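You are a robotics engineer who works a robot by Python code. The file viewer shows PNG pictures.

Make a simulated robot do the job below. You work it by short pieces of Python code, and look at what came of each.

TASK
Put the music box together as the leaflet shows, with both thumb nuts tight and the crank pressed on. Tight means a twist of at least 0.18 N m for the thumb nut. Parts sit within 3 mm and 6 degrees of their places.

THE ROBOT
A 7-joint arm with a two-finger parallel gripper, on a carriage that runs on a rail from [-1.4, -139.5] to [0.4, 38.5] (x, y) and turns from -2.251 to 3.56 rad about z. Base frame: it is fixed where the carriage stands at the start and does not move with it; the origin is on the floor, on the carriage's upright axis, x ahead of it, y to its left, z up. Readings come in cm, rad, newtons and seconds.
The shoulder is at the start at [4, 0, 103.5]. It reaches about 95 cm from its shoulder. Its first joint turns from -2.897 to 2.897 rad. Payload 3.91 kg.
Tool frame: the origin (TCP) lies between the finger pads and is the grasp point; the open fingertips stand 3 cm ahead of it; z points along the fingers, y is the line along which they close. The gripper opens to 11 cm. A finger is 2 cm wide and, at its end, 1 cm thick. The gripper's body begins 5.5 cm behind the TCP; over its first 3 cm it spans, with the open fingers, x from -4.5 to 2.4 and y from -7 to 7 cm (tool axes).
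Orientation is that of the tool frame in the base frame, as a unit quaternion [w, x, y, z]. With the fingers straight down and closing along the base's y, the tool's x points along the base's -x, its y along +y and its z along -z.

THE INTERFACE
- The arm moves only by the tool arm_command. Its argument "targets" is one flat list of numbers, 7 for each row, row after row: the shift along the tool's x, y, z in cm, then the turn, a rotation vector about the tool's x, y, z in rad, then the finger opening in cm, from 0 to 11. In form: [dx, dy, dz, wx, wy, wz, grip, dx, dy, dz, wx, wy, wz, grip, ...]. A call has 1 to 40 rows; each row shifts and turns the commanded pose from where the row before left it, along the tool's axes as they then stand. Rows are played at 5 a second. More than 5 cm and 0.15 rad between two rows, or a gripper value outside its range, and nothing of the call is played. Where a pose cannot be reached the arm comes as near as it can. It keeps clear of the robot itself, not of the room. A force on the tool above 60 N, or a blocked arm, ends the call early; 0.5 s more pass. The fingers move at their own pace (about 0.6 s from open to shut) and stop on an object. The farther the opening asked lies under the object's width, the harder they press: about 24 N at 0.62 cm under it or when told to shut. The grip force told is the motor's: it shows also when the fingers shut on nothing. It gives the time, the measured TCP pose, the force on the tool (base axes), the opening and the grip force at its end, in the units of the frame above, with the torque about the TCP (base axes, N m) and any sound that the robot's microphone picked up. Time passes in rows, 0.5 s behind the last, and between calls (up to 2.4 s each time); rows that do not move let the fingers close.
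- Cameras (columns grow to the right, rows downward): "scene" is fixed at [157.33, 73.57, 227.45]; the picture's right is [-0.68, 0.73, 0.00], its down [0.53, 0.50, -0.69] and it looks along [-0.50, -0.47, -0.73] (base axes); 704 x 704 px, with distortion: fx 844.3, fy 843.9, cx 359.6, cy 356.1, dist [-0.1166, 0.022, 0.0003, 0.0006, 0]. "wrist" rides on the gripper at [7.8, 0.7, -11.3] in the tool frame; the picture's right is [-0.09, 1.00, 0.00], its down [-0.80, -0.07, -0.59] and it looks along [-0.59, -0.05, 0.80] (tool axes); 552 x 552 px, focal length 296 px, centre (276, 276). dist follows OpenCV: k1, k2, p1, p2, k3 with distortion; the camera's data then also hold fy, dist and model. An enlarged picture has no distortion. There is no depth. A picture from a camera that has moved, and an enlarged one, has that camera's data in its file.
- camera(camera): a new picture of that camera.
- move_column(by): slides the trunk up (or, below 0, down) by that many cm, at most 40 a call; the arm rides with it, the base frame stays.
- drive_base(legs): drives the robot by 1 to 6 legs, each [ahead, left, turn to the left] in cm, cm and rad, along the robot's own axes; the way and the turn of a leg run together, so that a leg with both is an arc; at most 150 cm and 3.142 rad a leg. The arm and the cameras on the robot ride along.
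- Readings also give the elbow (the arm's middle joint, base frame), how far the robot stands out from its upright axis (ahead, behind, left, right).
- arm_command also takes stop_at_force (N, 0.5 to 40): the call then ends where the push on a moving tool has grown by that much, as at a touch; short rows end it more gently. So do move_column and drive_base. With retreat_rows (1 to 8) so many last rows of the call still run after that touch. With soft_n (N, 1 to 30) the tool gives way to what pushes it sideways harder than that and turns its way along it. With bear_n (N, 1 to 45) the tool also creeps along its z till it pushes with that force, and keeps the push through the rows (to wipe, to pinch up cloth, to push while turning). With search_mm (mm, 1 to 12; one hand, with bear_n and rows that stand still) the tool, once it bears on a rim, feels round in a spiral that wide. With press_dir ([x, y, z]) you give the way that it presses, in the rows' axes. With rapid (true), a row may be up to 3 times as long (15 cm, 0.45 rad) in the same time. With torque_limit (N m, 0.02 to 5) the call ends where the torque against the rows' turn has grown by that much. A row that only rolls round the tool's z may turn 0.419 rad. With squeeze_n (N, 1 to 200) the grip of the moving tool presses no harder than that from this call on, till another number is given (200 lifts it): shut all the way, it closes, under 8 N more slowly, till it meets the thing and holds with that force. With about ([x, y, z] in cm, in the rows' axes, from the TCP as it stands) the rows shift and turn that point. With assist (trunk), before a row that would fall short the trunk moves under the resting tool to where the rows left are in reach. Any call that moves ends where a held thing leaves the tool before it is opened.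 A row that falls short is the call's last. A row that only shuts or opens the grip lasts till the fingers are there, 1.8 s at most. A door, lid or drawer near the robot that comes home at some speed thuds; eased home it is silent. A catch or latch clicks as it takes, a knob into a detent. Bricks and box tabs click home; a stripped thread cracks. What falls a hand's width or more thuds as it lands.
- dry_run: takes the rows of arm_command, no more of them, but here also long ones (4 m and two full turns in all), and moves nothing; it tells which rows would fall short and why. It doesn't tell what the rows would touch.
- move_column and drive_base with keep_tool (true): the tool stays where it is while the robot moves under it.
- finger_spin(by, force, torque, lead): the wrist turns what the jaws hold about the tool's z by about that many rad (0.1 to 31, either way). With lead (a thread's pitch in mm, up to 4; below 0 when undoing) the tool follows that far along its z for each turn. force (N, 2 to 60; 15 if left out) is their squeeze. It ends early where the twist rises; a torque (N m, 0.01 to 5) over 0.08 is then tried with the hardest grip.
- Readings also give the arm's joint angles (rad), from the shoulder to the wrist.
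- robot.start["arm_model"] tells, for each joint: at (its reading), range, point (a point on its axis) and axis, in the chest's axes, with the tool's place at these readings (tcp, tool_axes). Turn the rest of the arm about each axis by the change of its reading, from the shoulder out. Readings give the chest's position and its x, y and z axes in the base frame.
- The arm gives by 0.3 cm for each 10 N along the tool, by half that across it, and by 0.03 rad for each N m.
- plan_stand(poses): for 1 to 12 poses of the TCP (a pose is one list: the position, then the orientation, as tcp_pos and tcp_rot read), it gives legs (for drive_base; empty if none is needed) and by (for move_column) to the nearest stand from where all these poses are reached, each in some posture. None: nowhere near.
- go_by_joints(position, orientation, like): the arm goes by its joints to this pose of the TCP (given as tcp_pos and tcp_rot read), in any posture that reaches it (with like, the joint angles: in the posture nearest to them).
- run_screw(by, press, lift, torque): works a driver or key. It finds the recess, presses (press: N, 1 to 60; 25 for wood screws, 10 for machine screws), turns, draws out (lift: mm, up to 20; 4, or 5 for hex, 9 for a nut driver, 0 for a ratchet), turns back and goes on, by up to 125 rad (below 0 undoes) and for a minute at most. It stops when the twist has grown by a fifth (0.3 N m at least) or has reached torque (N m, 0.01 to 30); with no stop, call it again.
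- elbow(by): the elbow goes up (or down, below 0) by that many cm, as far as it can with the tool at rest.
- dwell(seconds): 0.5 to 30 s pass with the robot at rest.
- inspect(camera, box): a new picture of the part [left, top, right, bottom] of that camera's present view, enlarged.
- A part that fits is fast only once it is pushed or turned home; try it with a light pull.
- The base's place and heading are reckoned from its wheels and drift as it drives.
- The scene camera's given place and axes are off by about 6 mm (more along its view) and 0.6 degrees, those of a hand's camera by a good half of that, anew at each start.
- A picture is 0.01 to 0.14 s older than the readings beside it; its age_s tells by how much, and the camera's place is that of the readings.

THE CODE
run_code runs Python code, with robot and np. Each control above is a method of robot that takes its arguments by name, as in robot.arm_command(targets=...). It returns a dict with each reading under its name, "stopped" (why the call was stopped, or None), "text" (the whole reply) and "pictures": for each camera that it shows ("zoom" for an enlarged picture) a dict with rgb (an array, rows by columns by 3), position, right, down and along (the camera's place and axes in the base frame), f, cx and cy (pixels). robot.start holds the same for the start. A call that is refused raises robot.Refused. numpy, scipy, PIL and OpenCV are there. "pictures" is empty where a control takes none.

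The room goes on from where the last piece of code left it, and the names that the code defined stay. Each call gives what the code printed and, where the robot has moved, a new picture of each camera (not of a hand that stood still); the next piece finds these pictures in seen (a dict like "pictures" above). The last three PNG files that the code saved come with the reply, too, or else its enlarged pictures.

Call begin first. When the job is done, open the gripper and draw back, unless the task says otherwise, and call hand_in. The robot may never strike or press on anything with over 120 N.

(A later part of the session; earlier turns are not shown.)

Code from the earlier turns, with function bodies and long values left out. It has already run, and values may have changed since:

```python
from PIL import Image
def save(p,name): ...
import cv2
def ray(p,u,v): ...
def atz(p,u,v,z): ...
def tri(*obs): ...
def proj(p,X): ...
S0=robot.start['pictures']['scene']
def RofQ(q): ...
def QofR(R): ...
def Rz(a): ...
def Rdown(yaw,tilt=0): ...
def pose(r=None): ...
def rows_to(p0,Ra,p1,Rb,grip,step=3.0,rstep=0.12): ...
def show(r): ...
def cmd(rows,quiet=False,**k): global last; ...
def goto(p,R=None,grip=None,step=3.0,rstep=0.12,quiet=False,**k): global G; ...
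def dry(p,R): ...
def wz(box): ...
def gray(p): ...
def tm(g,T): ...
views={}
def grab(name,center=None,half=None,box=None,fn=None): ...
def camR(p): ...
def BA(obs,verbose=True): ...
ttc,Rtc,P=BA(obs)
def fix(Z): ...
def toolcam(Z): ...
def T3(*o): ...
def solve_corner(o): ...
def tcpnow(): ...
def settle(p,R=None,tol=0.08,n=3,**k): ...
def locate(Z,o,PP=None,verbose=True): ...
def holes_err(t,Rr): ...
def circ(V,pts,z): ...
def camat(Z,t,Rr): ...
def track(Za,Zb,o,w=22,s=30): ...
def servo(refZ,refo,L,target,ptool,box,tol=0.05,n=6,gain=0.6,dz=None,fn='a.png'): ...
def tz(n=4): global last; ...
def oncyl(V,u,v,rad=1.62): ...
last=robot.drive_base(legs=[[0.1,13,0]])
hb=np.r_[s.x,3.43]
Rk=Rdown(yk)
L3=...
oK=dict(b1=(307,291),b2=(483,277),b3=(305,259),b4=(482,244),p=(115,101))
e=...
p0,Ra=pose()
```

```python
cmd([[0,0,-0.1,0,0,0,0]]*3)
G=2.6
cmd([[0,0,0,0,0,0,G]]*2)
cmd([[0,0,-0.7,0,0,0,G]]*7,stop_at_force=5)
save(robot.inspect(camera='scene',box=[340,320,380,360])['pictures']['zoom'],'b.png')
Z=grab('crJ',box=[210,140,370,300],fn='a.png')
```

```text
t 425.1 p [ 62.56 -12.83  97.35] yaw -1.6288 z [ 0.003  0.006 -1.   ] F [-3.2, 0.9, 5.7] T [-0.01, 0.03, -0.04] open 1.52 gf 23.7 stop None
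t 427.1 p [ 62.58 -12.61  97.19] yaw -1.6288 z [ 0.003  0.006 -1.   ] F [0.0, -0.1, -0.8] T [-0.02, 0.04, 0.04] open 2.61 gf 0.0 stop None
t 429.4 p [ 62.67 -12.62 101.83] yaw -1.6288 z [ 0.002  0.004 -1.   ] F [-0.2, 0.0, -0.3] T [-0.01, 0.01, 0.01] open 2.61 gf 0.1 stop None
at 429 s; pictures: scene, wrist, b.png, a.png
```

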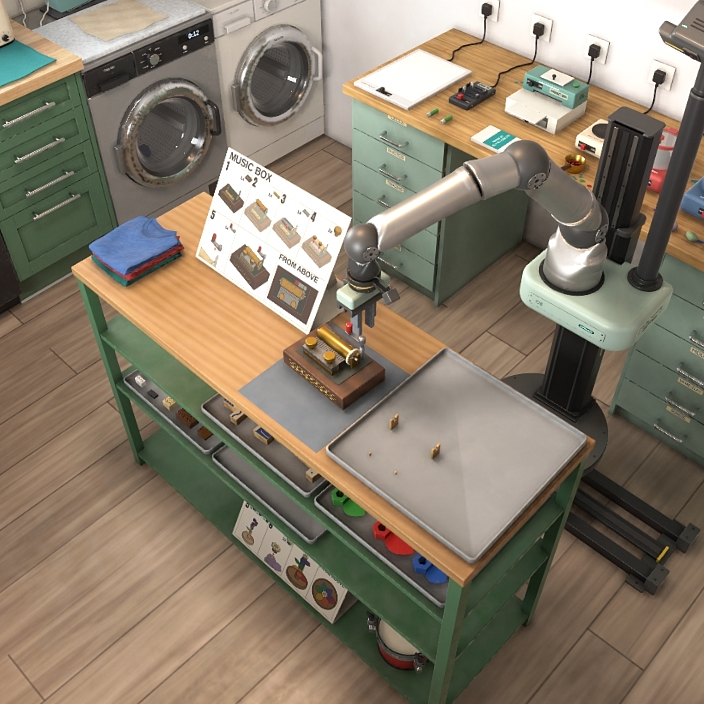

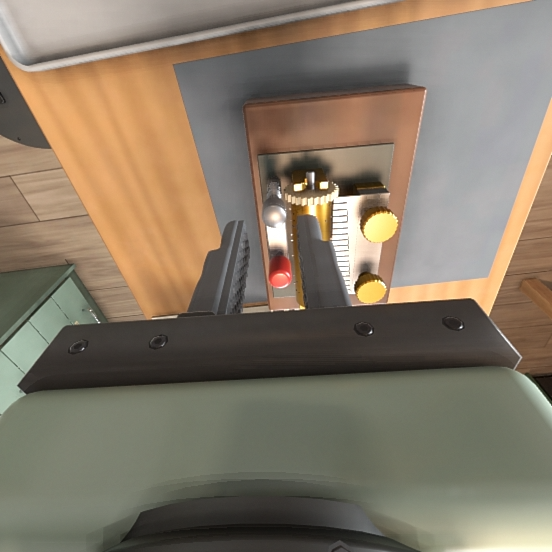

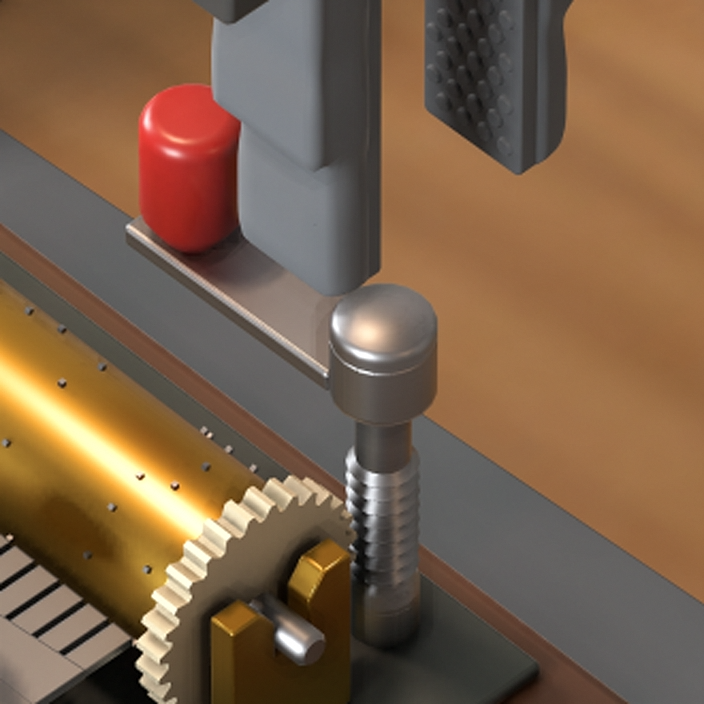

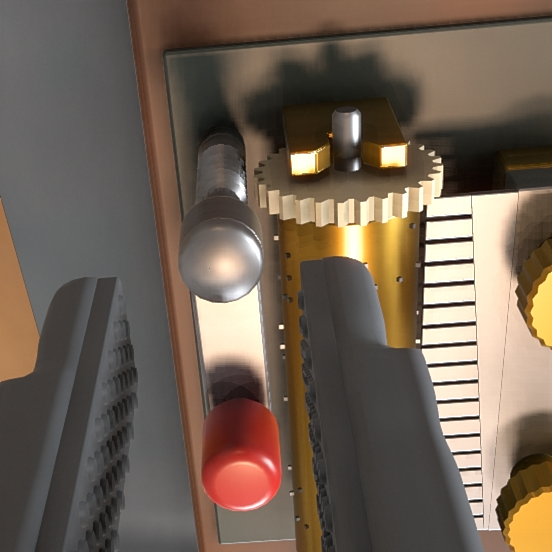

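```python
V=fix(views['crJ']); print(V['tcpf'])
for p,q in [((196,298),(207,412)),((260,285),(268,402))]:
    d=atz(V,*p,94.75)-atz(V,*q,94.75); print('arm yaw',np.arctan2(-d[0],d[1]))
t4,R4=locate(views['crJ'],dict(b1=(291,176),b2=(408,166),p=(165,52)),L3)
V4=camat(views['crJ'],t4,R4)
for z in (95.4,95.6,95.8): print(z,circ(V4,[(180,260),(263,256),(223,302),(192,289),(252,287)],z))
print(L3['w'])
S1=robot.inspect(camera='scene',box=[340,320,380,360])['pictures']['zoom']
G=0
cmd([[0,0,0,0,0,0,0]]*3)
e=np.r_[L3['w'][:2],99.8]-t4
cmd([list(R4.T@e/4)+[0,0,0,0]]*4,stop_at_force=3); print(tcpnow())
cmd([[0,0,0.1,0,0,0,0]]*14,stop_at_force=3); zc0=tcpnow(); print(zc0)
Z=grab('crK',box=[230,140,350,260],fn='a.png')
save(robot.inspect(camera='scene',box=[340,320,380,360])['pictures']['zoom'],'b.png')
```

```text
[ 62.612 -12.592 101.786]
arm yaw -0.07719750915884964
arm yaw -0.06539599851427229
tcp [ 62.627 -12.655 101.794] vs [ 62.612 -12.592 101.786] drot [ 0. -0.  0.] res [ 0.5 -0.4 -0.2  0.4 -0.2  0. ]
95.4 (array([ 62.654, -13.008]), np.float64(0.7735124330312606))
95.6 (array([ 62.669, -12.917]), np.float64(0.7647330247449712))
95.8 (array([ 62.684, -12.827]), np.float64(0.7559536164624908))
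[ 62.648 -12.958  95.15 ]
t 430.3 p [ 62.67 -12.62 101.83] yaw -1.6373 z [ 0.002  0.004 -1.   ] F [-0.5, -0.3, -1.3] T [0.0, 0.02, -0.02] open 0.0 gf 18.1 stop None
t 431.6 p [ 62.73 -12.99  99.83] yaw -1.6373 z [ 0.002  0.007 -1.   ] F [-0.5, -0.2, 0.4] T [0.0, 0.0, 0.01] open 0.0 gf 18.0 stop None
[ 62.739 -12.967  99.775]
t 434.1 p [ 62.73 -12.93  99.19] yaw -1.6373 z [ 0.002  0.004 -1.   ] F [-0.8, -0.6, -0.3] T [0.0, 0.0, 0.01] open 0.0 gf 17.9 stop stopped in row 10: the force on the tool changed by as much as was asked; the commanded pose now lies on the row's line, as far along as the tool got
[ 62.659 -12.952  99.181]
at 434 s; pictures: scene, wrist, a.png, b.png
```

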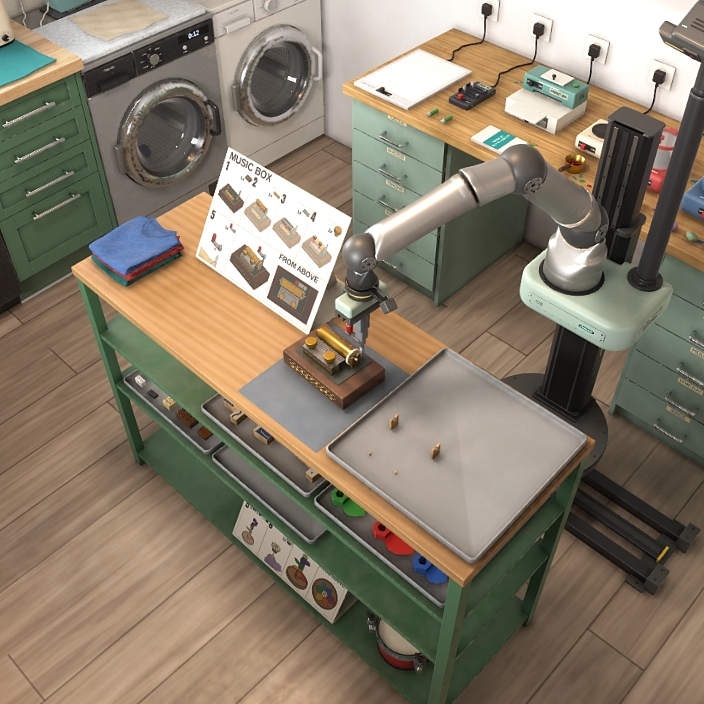

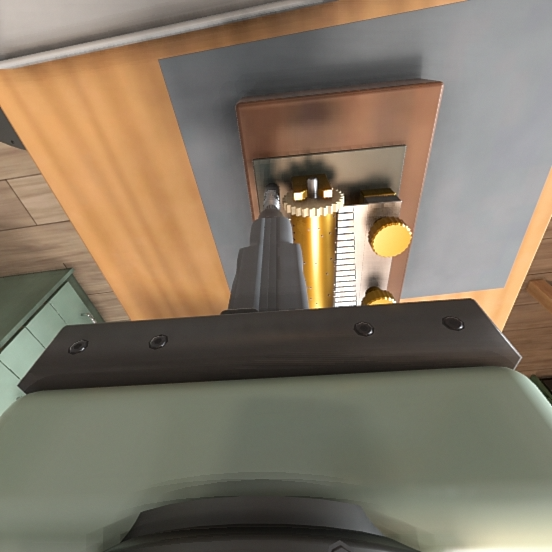

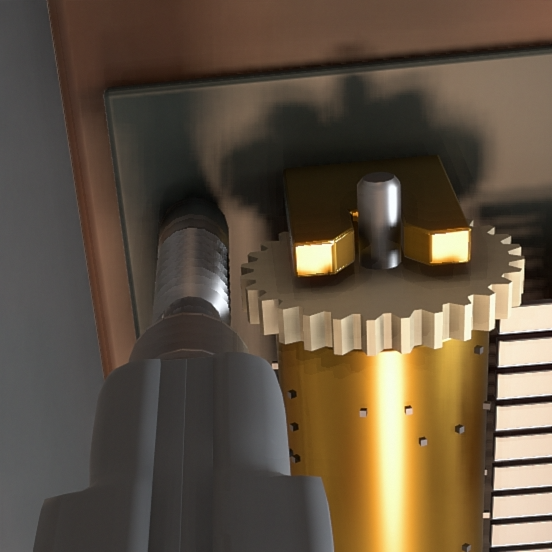

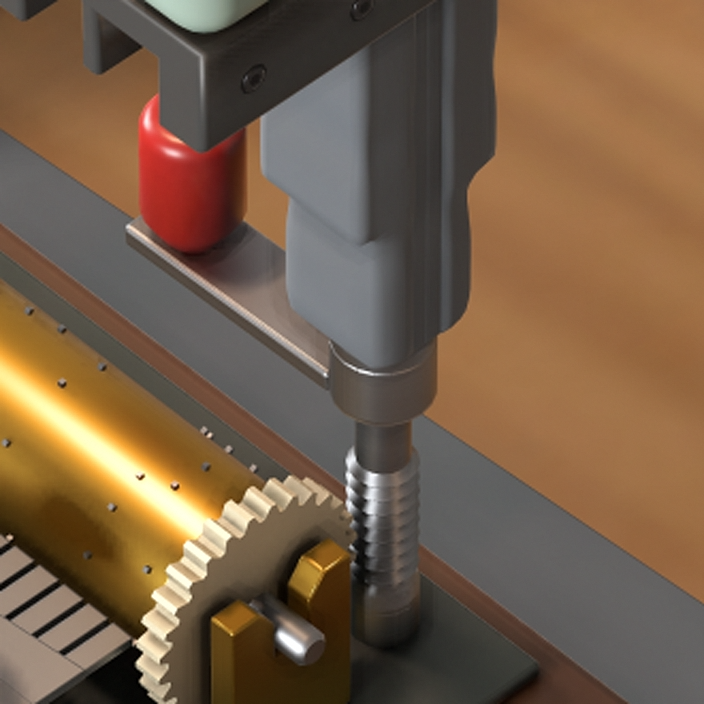

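```python
std={'time_s','tcp_pos','tcp_rot','force','mean force','wrist_torque','opening','grip_force','joint angles','elbow',"joints allow a turn about the tool's z of",'trunk travel left (down, up)','robot x, y, heading','stands out','chest position','chest axes'}
def extra(): return [l for l in last['text'].split('\n') if l.split(':')[0] not in std]
for i in range(9):
    cmd([[0,0,0.07,0,0,0,0]]*3+[[0,0,0,0,0,0,0]]*2,quiet=True)
    print(i,tcpnow(),last.get('mean force'),last['opening'],extra())
    if last['force'][2]>28 or last['stopped'] or extra(): break
S2=robot.inspect(camera='scene',box=[340,320,380,360])['pictures']['zoom']; save(S2,'b.png')
```

```text
0 [ 62.687 -13.06   99.125] [1.07, -1.15, 2.05] 0.0 []
1 [ 62.682 -13.06   99.125] [0.39, -0.32, 6.84] 0.0 []
2 [ 62.649 -13.028  99.14 ] [1.77, -1.1, 10.41] 0.0 []
3 [ 62.642 -13.027  99.144] [0.92, -0.89, 14.31] 0.0 []
4 [ 62.64  -13.02   99.158] [1.63, -0.75, 20.28] 0.0 []
5 [ 62.629 -13.092  99.112] [2.48, 0.07, 23.98] 0.0 []
6 [ 62.633 -13.093  99.113] [0.68, -0.56, 27.66] 0.0 []
7 [ 62.628 -13.088  99.113] [0.24, -0.72, 31.79] 0.0 []
at 443 s; pictures: scene, wrist, b.png
```

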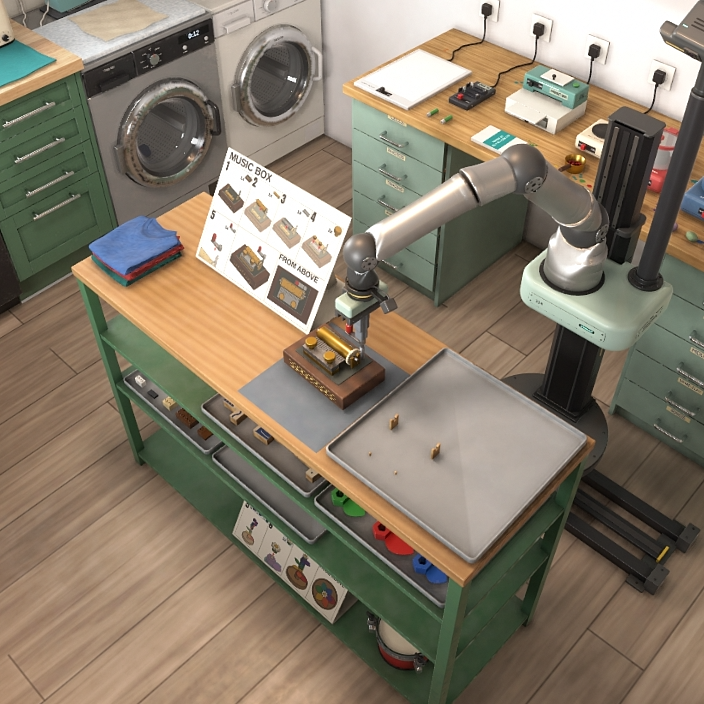

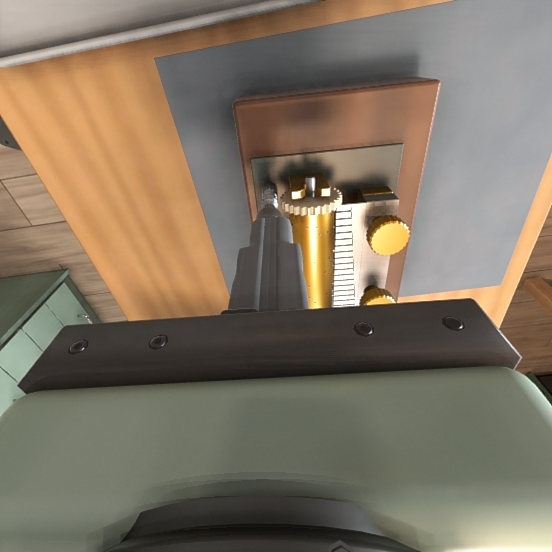

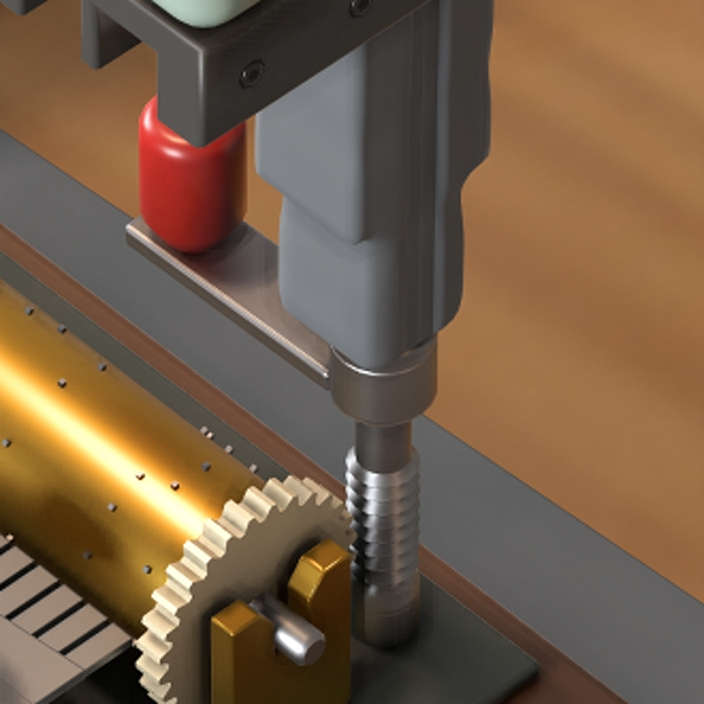

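```python
cmd([[0,0,-0.4,0,0,0,0]]*5+[[0,0,-1,0,0,0,0]]*3)
G=8
goto([62.6,-4,103],Rdown(-np.pi/2),step=2)
zt=np.array([0,-np.sin(0.85),-np.cos(0.85)]); yt=np.array([1.,0,0]); Rs=np.c_[np.cross(yt,zt),yt,zt]; print(Rs)
print(np.array([62.6,-4,96])+Rs@ttc)
dry([62.6,-4,101],Rs); dry([62.6,-4,96],Rs)
```

```text
t 444.9 p [ 62.65 -13.11 102.5 ] yaw -1.6373 z [ 0.003  0.003 -1.   ] F [-0.4, -0.8, -0.1] T [0.02, -0.03, 0.01] open 0.0 gf 18.6 stop None
t 446.3 p [ 62.7   -3.87 103.  ] yaw -1.5694 z [ 0.  0. -1.] F [-0.1, -0.9, 0.7] T [0.02, 0.0, 0.03] open 8.02 gf 0.1 stop None
[[ 0.     1.     0.   ]
 [ 0.66   0.    -0.751]
 [-0.751  0.    -0.66 ]]
[63.495  9.513 97.578]
every row is in reach
every row is in reach
at 446 s; pictures: scene, wrist
```

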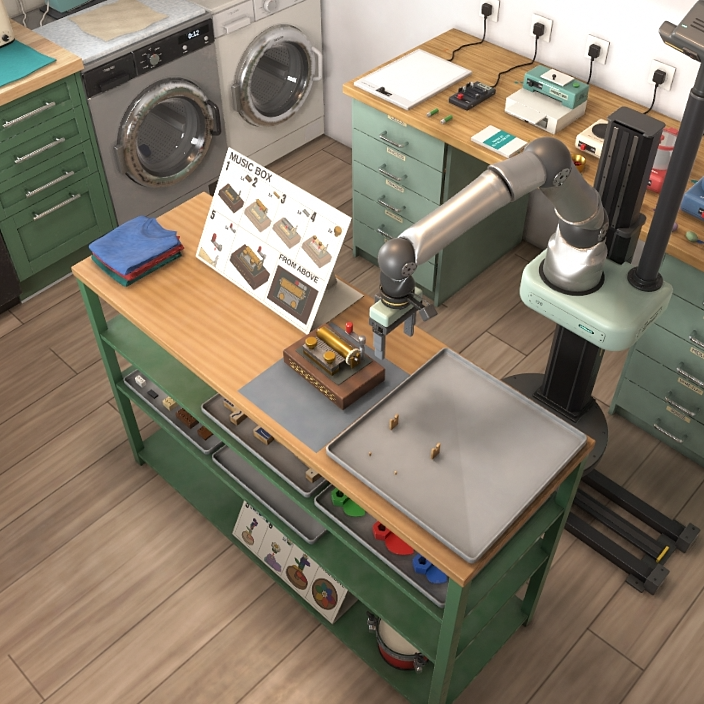

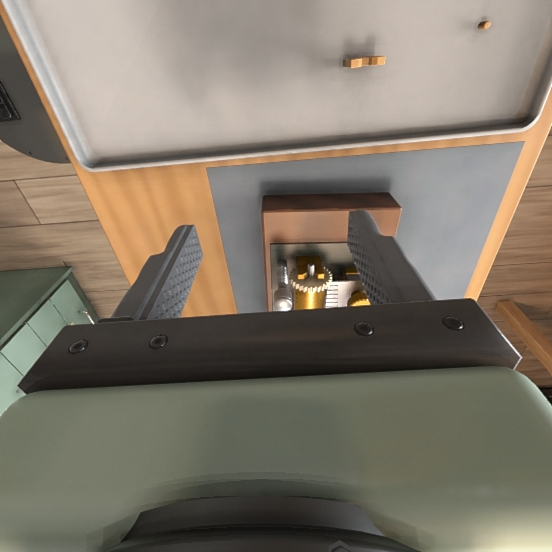

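```python
goto([62.6,-4,101],Rs,step=2,rstep=0.08)
goto([62.6,-4,95],Rs,step=1,stop_at_force=5)
Z=grab('crS',[62.6,-12.95,93.8],40,fn='a.png')
Z=grab('crS2',[66,-14,92.5],90,fn='b.png')
```

```text
t 449.0 p [ 62.49  -4.03 101.03] yaw -1.5652 z [ 0.006 -0.751 -0.66 ] F [0.6, 0.2, 0.8] T [0.04, -0.03, 0.02] open 8.02 gf 0.0 stop None
t 451.8 p [62.44 -3.9  94.93] yaw -1.5757 z [-0.006 -0.754 -0.657] F [-0.3, 0.1, -0.3] T [0.03, 0.04, -0.01] open 8.02 gf 0.0 stop None
at 452 s; pictures: scene, wrist, a.png, b.png
```

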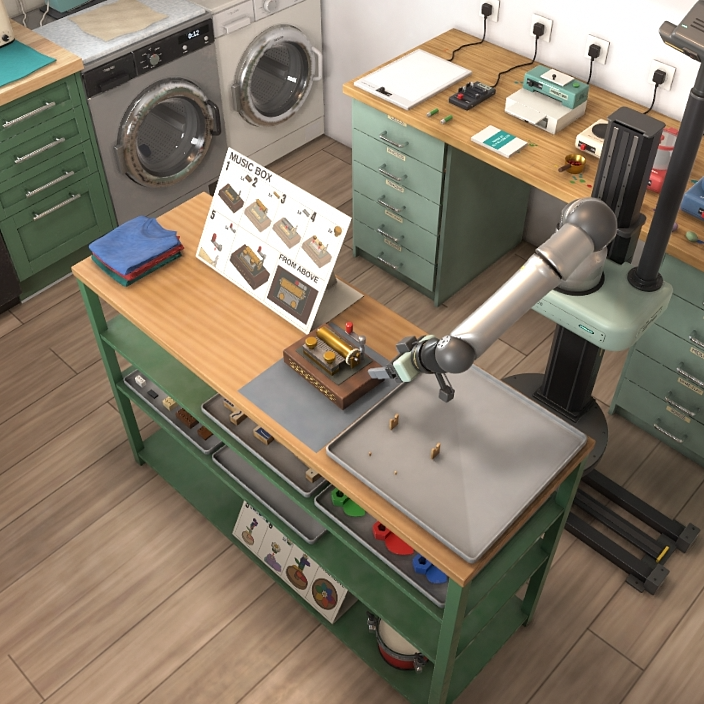

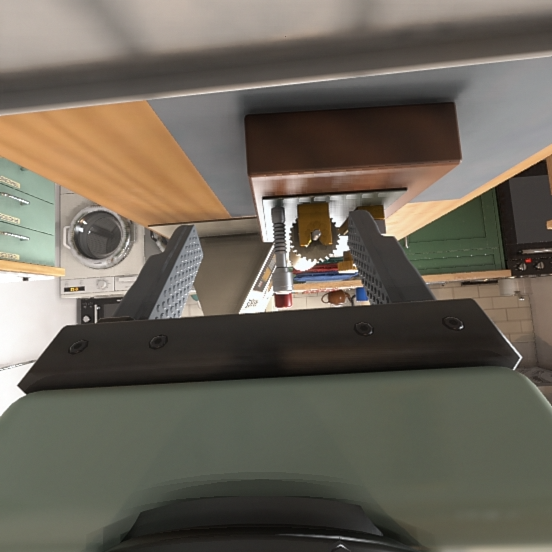

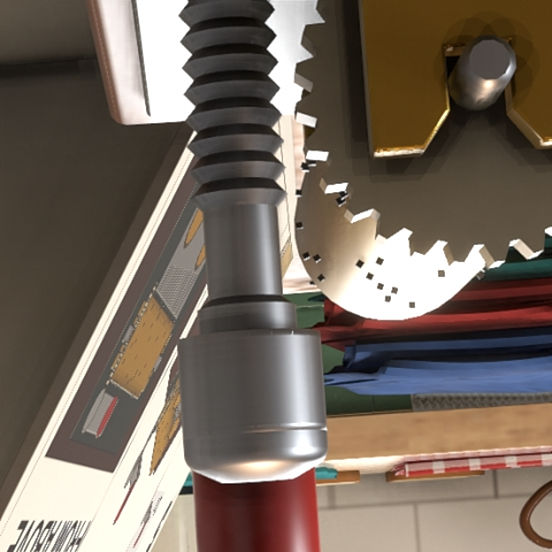

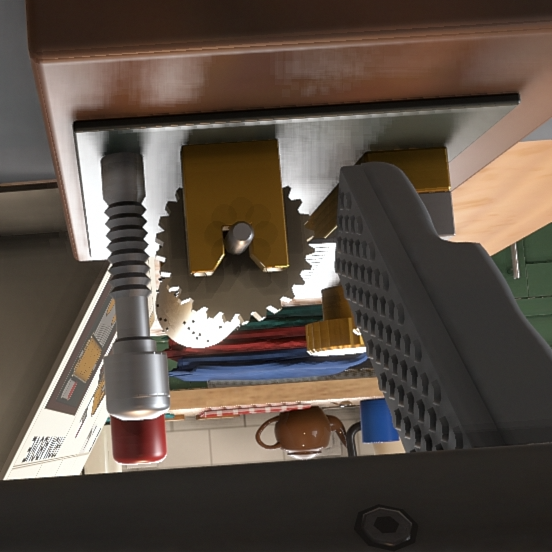

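```python
V=fix(views['crS']); wx,wy=L3['w'][:2]
def aty(V,u,v,y):
    o,d=ray(V,u,v); return o+d*(y-o[1])/d[1]
for n,(u,v,r) in dict(thread=(241,203,.43),collar_lo=(246,296,.53),line=(247,309,.53),hub_lo=(250,330,.8),hubtop=(256,483,0),slot=(480,44,0.6)).items(): print(n,aty(V,u,v,wy+r))
zoff=aty(V,250,330,wy+.8)[2]
zs={n:aty(V,u,v,wy+r)[2]-zoff for n,(u,v,r) in dict(thread=(241,203,.43),collar_lo=(246,296,.53)).items()}; print(zs)
ims=[]
for name,tip in (('Cw',(157,253)),('Bw',(226,125))):
    V=fix(views[name]); c=atz(V,*tip,95.15); im=cv2.resize(V['rgb'][:300,100:400] if name=='Cw' else V['rgb'][:300,150:450],None,fx=2,fy=2,interpolation=cv2.INTER_CUBIC).copy()
    off=np.array([100,0]) if name=='Cw' else np.array([150,0])
    for z,r,col in ((94.35,.53,(255,0,0)),(94.35+zs['collar_lo'],.53,(0,255,0)),(94.35+zs['thread'],.43,(0,128,255))):
        for a in np.linspace(0,2*np.pi,40):
            u,v=(proj(V,[c[0]+r*np.cos(a),c[1]+r*np.sin(a),z])-off)*2
            cv2.circle(im,(int(u),int(v)),2,col,-1)
    ims.append(im)
Image.fromarray(np.hstack(ims)).save('a.png')
Z=wz([265,250,300,285]); save(Z,'b.png')
```

```text
thread [ 62.527 -12.528  92.976]
collar_lo [ 62.521 -12.428  94.014]
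line [ 62.522 -12.428  94.156]
hub_lo [ 62.55  -12.158  94.414]
hubtop [ 62.479 -12.958  96.032]
slot [ 65.234 -12.358  91.452]
{'thread': np.float64(-1.4372842885834274), 'collar_lo': np.float64(-0.39964370837356)}
at 452 s; pictures: a.png, b.png
```

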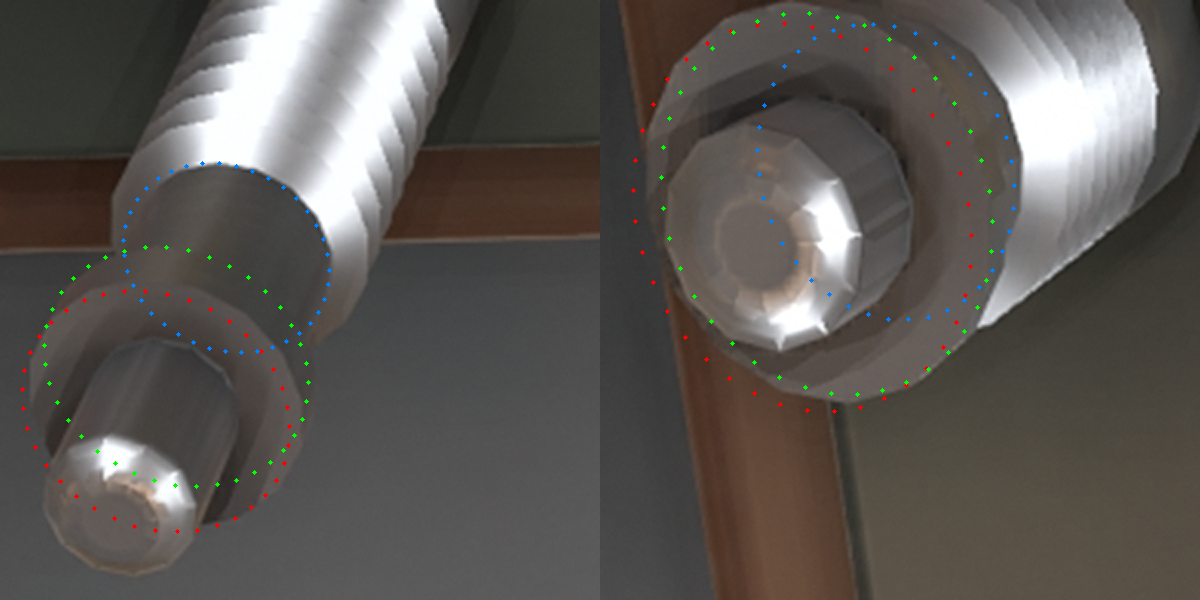

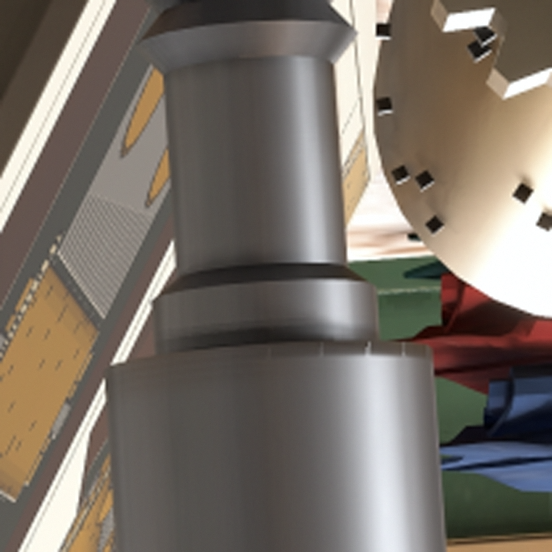

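```python
goto([62.6,-4,102],Rs,step=1.5)
G=3.0
goto([62.6,-4,103],Rk,step=2,rstep=0.08)
goto([62.62,-12.85,101.3],Rk,step=1.5)
Z=grab('crL',box=[210,140,370,300],fn='a.png')
o=track(views['crJ'],Z,dict(b1=(291,176),b2=(408,166),p=(165,52)),s=40); print(o)
t5,R5=locate(Z,o,L3)
print(L3['w']-(t5+R5@np.array([0,0,3.])))
```

```text
t 453.3 p [ 62.62  -4.22 102.17] yaw -1.5754 z [-0.001 -0.747 -0.665] F [0.6, -0.6, 0.0] T [-0.02, -0.02, 0.04] open 8.02 gf 0.1 stop None
t 455.8 p [ 62.69  -3.97 102.92] yaw -1.6217 z [-0.002 -0.004 -1.   ] F [-0.6, -0.6, 0.2] T [-0.02, 0.0, -0.03] open 2.96 gf 0.0 stop None
t 457.7 p [ 62.75 -13.07 101.2 ] yaw -1.6316 z [-0.004 -0.004 -1.   ] F [0.2, 0.0, -0.7] T [0.04, 0.02, -0.04] open 2.96 gf 0.0 stop None
{'b1': (np.float64(283.7051429748535), np.float64(158.73797607421875)), 'b2': (np.float64(405.19506454467773), np.float64(147.9671802520752)), 'p': (np.float64(154.21944999694824), np.float64(31.054668426513672))}
tcp [ 62.787 -13.142 101.279] vs [ 62.763 -13.022 101.272] drot [-0.    -0.     0.001] res [ 0.5 -0.3 -0.4  0.5 -0.1 -0.1]
[-0.126  0.196 -3.129]
at 458 s; pictures: scene, wrist, a.png
```

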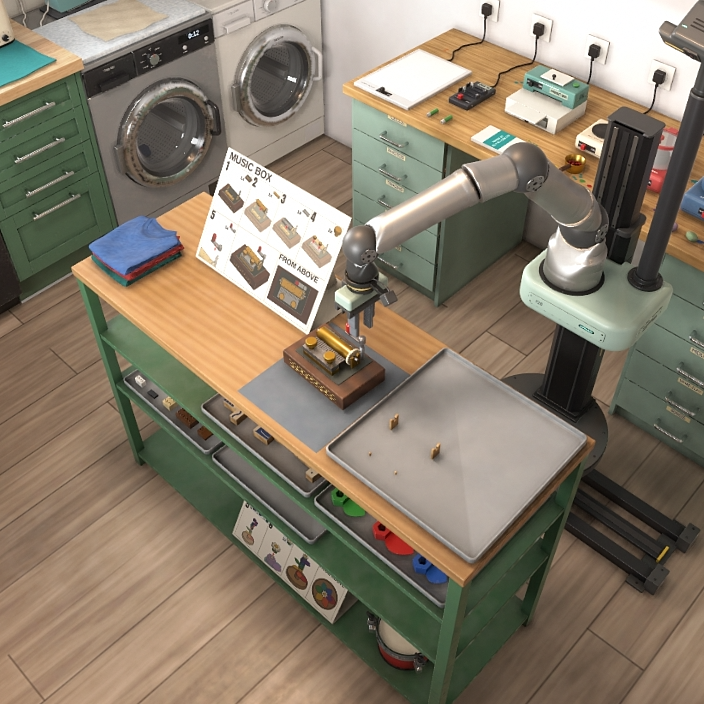

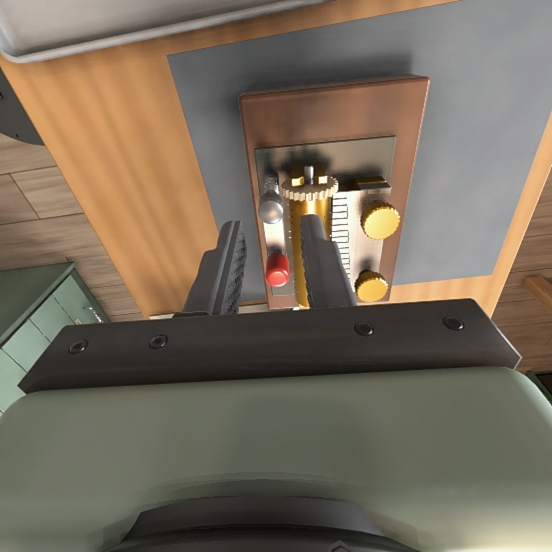

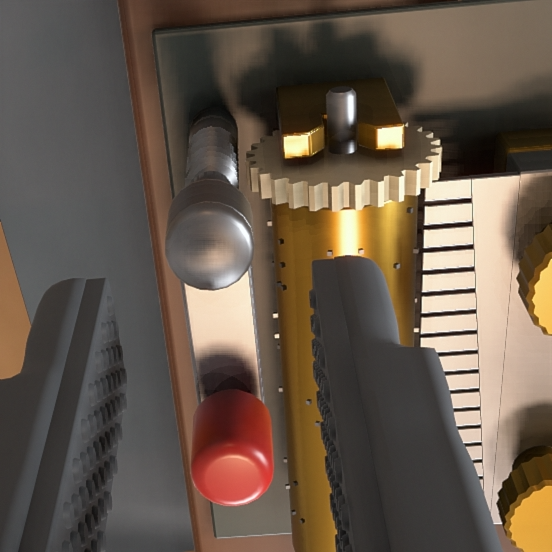

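```python
e=np.r_[L3['w'][:2]+[0,0.1],97.8]-t5
cmd([list(R5.T@e/7)+[0,0,0,G]]*7,stop_at_force=3); print(tcpnow())
Z=grab('crM',box=[230,140,350,260],fn='a.png')
o=track(views['crI'],Z,dict(b1=(310,349),b2=(498,334),p=(106,143)),s=40); print(o)
t5,R5=locate(Z,o,L3)
print(R5.T@(L3['w']-(t5+R5@np.array([0,0,2.6]))))
```

```text
t 459.6 p [ 62.52 -12.52  97.89] yaw -1.6316 z [-0.004 -0.004 -1.   ] F [0.3, -0.2, -0.1] T [-0.01, -0.01, 0.0] open 2.96 gf 0.1 stop None
[ 62.513 -12.417  97.827]
{'b1': (np.float64(337.4384994506836), np.float64(344.5569190979004)), 'b2': (np.float64(500.5173225402832), np.float64(332.8337059020996)), 'p': (np.float64(117.07120895385742), np.float64(144.60781478881836))}
tcp [ 62.486 -12.517  97.807] vs [ 62.513 -12.417  97.827] drot [-0.004 -0.001  0.004] res [-13.5   1.7   6.7  -1.5   7.3  -0.1]
[-0.416  0.19   0.059]
at 460 s; pictures: scene, wrist, a.png
```

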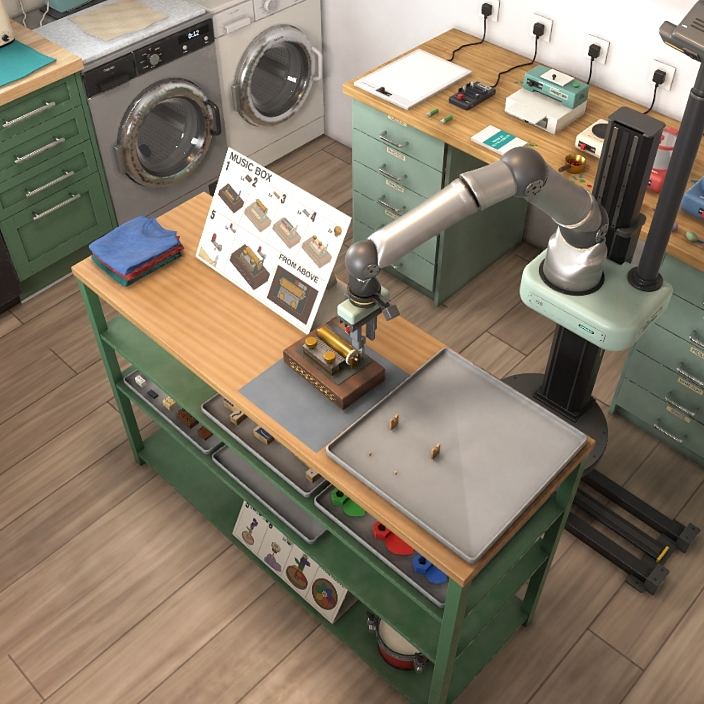

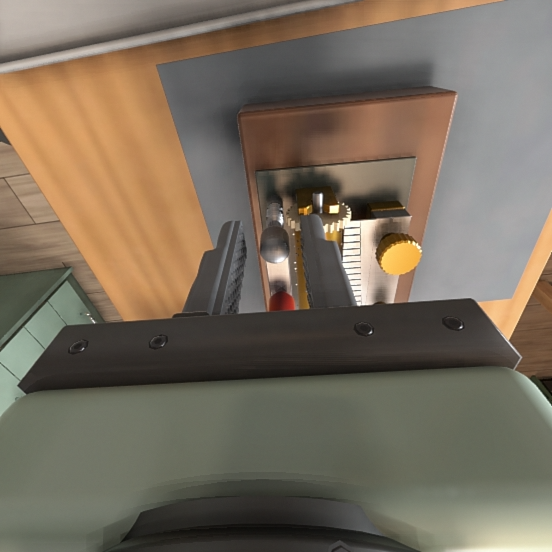

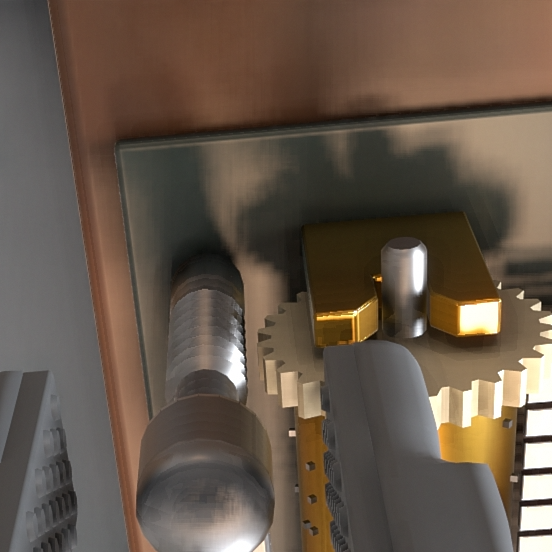

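```python
cmd([[-0.2,0.06,0,0,0,0,G]])
G=0
cmd([[0,0,0,0,0,0,0]]*4,squeeze_n=12); print(last.get('mean force'),tcpnow())
sb=[340,320,380,360]
Sa=robot.inspect(camera='scene',box=sb)['pictures']['zoom']; ga=gray(Sa); Tm=ga[205:275,115:215]
for i in range(6):
    cmd([[0,0,-0.08,0,0,0,0]]+[[0,0,0,0,0,0,0]]*3,quiet=True)
    Sb=robot.inspect(camera='scene',box=sb)['pictures']['zoom']; m=tm(gray(Sb),Tm)
    print(i,tcpnow(),last.get('mean force'),m[:2]-[115,205],extra())
    if last['mean force'][2]<-2.8 or m[1]-205<-4: break
save(Sb,'b.png')
```

```text
t 460.0 p [ 62.61 -12.79  97.76] yaw -1.6316 z [-0.004 -0.004 -1.   ] F [0.6, -0.1, 0.2] T [-0.01, -0.02, -0.01] open 2.96 gf 0.1 stop None
t 461.6 p [ 62.66 -12.79  97.77] yaw -1.6330 z [-0.008  0.    -1.   ] F [-0.1, 0.3, -0.9] T [-0.03, -0.03, 0.01] open 1.56 gf 10.9 stop None
[0.06, -0.05, -0.03] [ 62.599 -12.737  97.792]
0 [ 62.626 -12.814  97.775] [4.66, -0.78, -2.45] [ 0.227 -0.191] []
1 [ 62.631 -12.808  97.775] [2.79, -1.5, -4.35] [ 0.336 -0.278] []
at 463 s; pictures: scene, wrist, b.png
```

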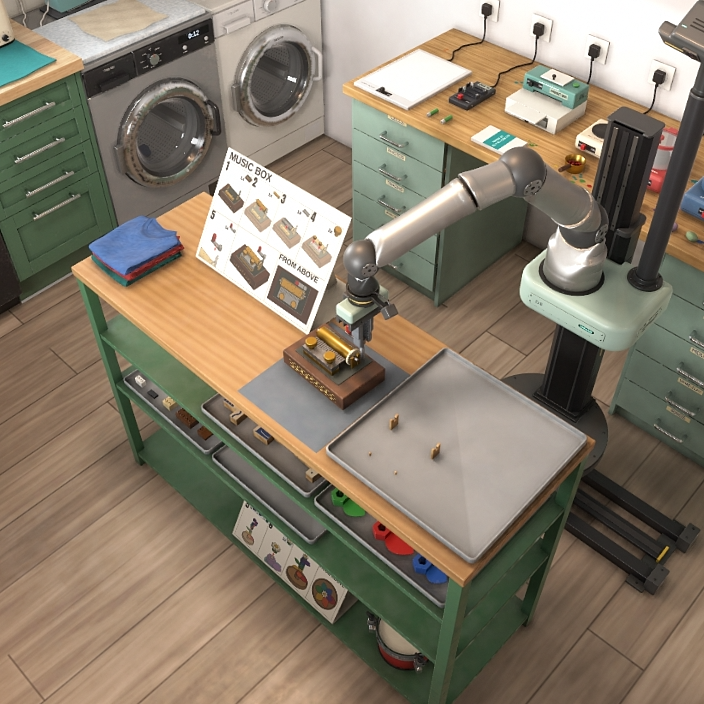

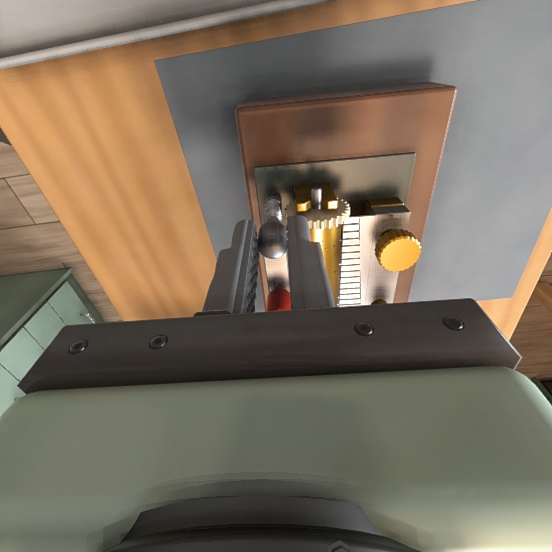

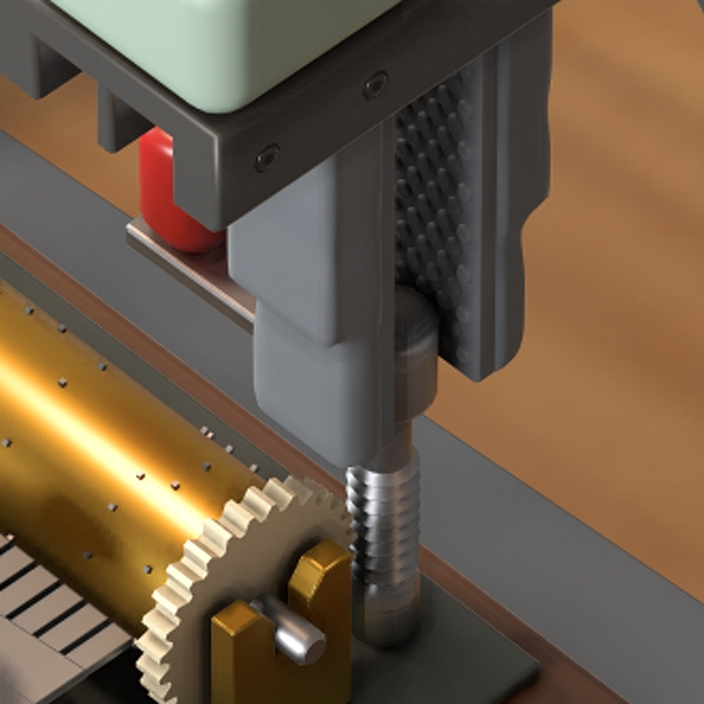

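```python
cmd([[0,0,0.08,0,0,0,0]]*2+[[0,0,0,0,0,0,0]]*2)
G=3.0
cmd([[0,0,0,0,0,0,G]]*2,squeeze_n=200)
cmd([[0,0,-0.7,0,0,0,G]]*5+[[0,0,-1.5,0,0,0,G]]*2,stop_at_force=5)
G=11
goto([66.5,-20,105],Rk,step=2)
Z=grab('finA',[66,-18,92],115,fn='a.png')
Sf=robot.inspect(camera='scene',box=sb)['pictures']['zoom']; print(tm(gray(Sf),gray(S1)[205:275,115:215])-[115,205,0])
```

```text
t 464.3 p [ 62.65 -12.79  97.78] yaw -1.6316 z [-0.003  0.    -1.   ] F [2.8, 1.6, 0.2] T [0.03, -0.04, -0.01] open 1.56 gf 11.1 stop None
t 465.1 p [ 62.5  -12.89  97.67] yaw -1.6316 z [-0.003  0.    -1.   ] F [-0.3, 0.1, 0.1] T [-0.01, -0.03, 0.03] open 3.05 gf 0.1 stop None
t 468.2 p [ 62.58 -12.66 104.38] yaw -1.6316 z [-0.003  0.    -1.   ] F [-0.5, 0.7, 0.8] T [0.03, -0.01, 0.01] open 3.05 gf 0.0 stop None
t 469.7 p [ 66.48 -20.03 105.09] yaw -1.6330 z [-0.001  0.001 -1.   ] F [0.6, -0.2, 0.8] T [-0.03, -0.03, 0.0] open 10.98 gf 0.0 stop None
[ 0.464 -0.349  0.991]
at 470 s; pictures: scene, wrist, a.png
```

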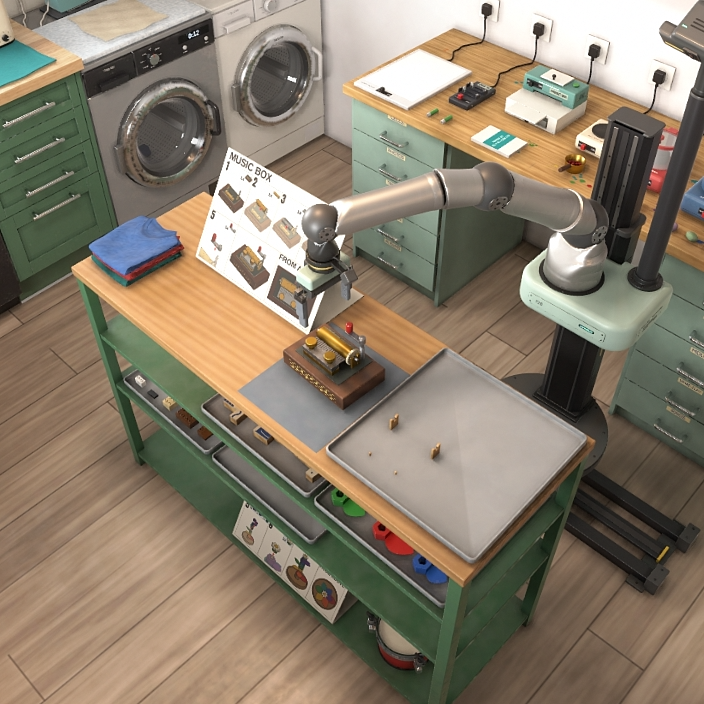

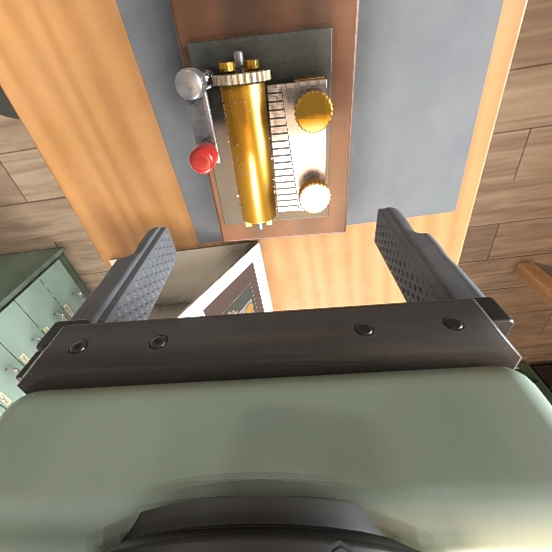

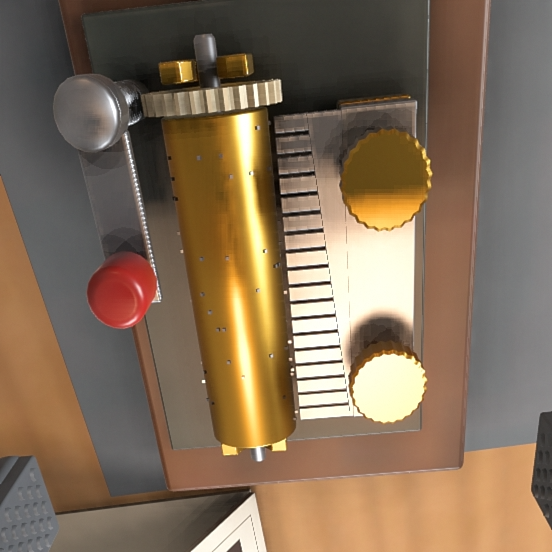

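```python
V=fix(views['finA'])
def yawof(p,q,z): d=atz(V,*p,z)-atz(V,*q,z); return np.degrees(np.arctan2(-d[0],d[1]))
print('plate',yawof((84,16),(173,448),89.16),'crank',yawof((124,138),(158,300),94.8),'comb',yawof((277,116),(300,419),91.55))
print('axle far',T3(('coL',441,322),('cyK',284,430)),'near',T3(('coL',110,345),('cyK',249,56)))
print('comb corner vs bar',atz(V,416,100,91.55),P['bFR']+(L3['w']-P['w']))
goto([62,-8,112],Rk,step=2.5)
goto([45,0,116],Rdown(-0.5),step=3)
save(robot.inspect(camera='scene',box=[275,305,395,425])['pictures']['zoom'],'a.png')
Sn=robot.camera(camera='scene')['pictures']['scene']
d=np.abs(Sn['rgb'].astype(int)-S0['rgb'].astype(int)).max(2); Image.fromarray(np.clip(d*3,0,255).astype(np.uint8)).save('b.png')
```

```text
plate -3.7018773622332204 crank -2.7432999279629833 comb -4.33801669820497
axle far (array([ 64.571, -24.554,  91.729]), [0.027, 0.027]) near (array([ 65.346, -11.655,  91.589]), [0.032, 0.032])
comb corner vs bar [ 71.058 -13.992  91.55 ] [ 71.16  -14.031  90.396]
t 471.3 p [ 61.95  -8.14 111.76] yaw -1.6345 z [ 0.003 -0.003 -1.   ] F [0.2, -0.5, -0.6] T [-0.01, -0.02, -0.03] open 10.98 gf 0.2 stop None
t 473.9 p [ 44.87   0.13 116.05] yaw -0.4909 z [-0.003  0.003 -1.   ] F [-0.6, 0.0, 0.8] T [0.0, -0.01, -0.04] open 10.98 gf 0.1 stop None
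at 474 s; pictures: scene, wrist, a.png, b.png
```

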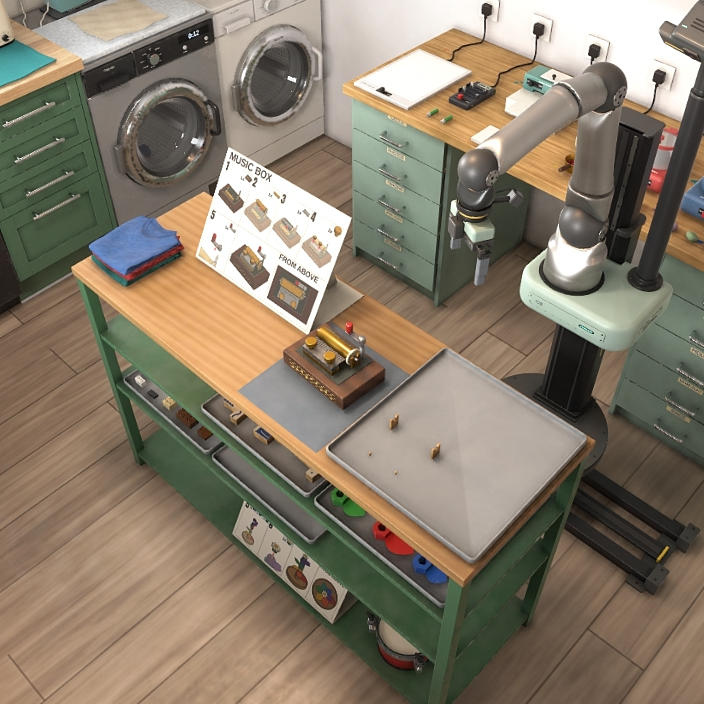

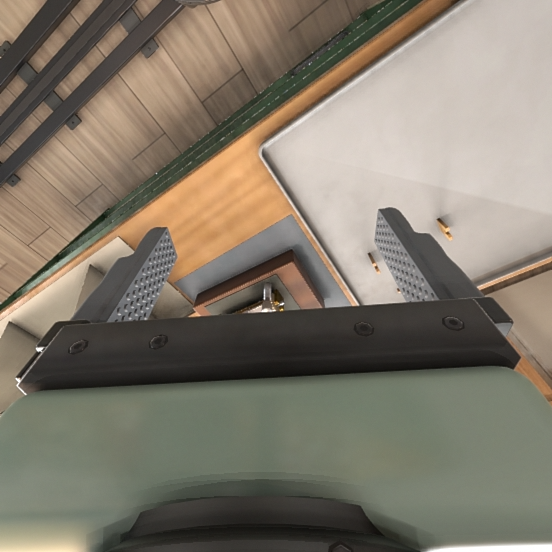

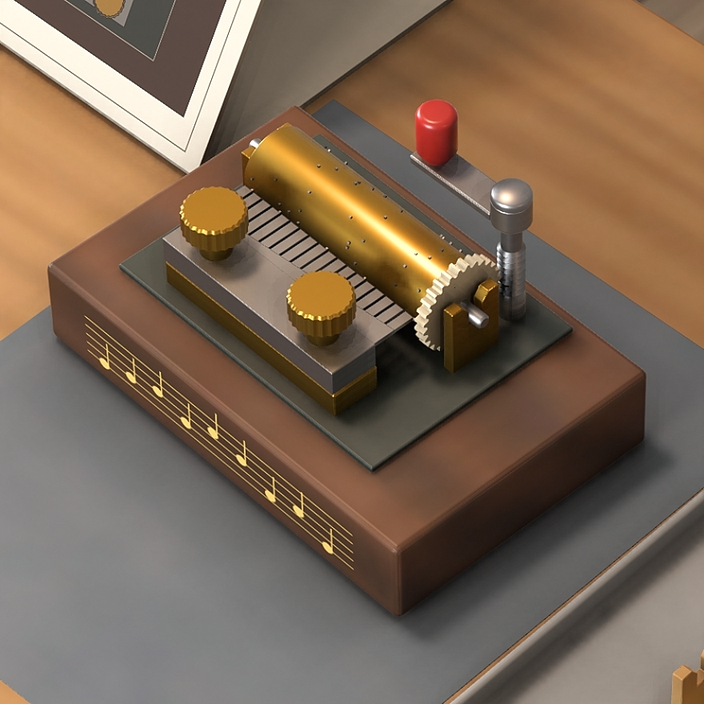

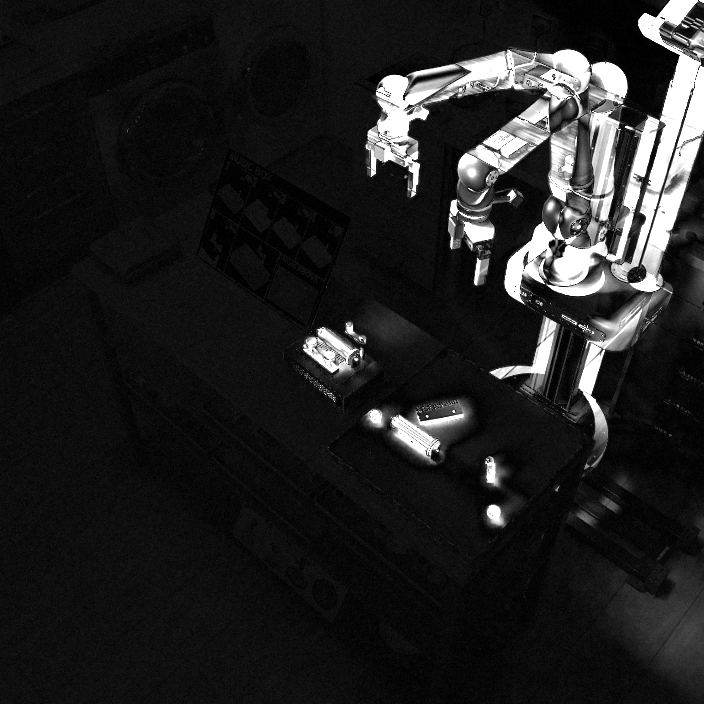

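Request:
hand_in()

```text
Handed in.
```

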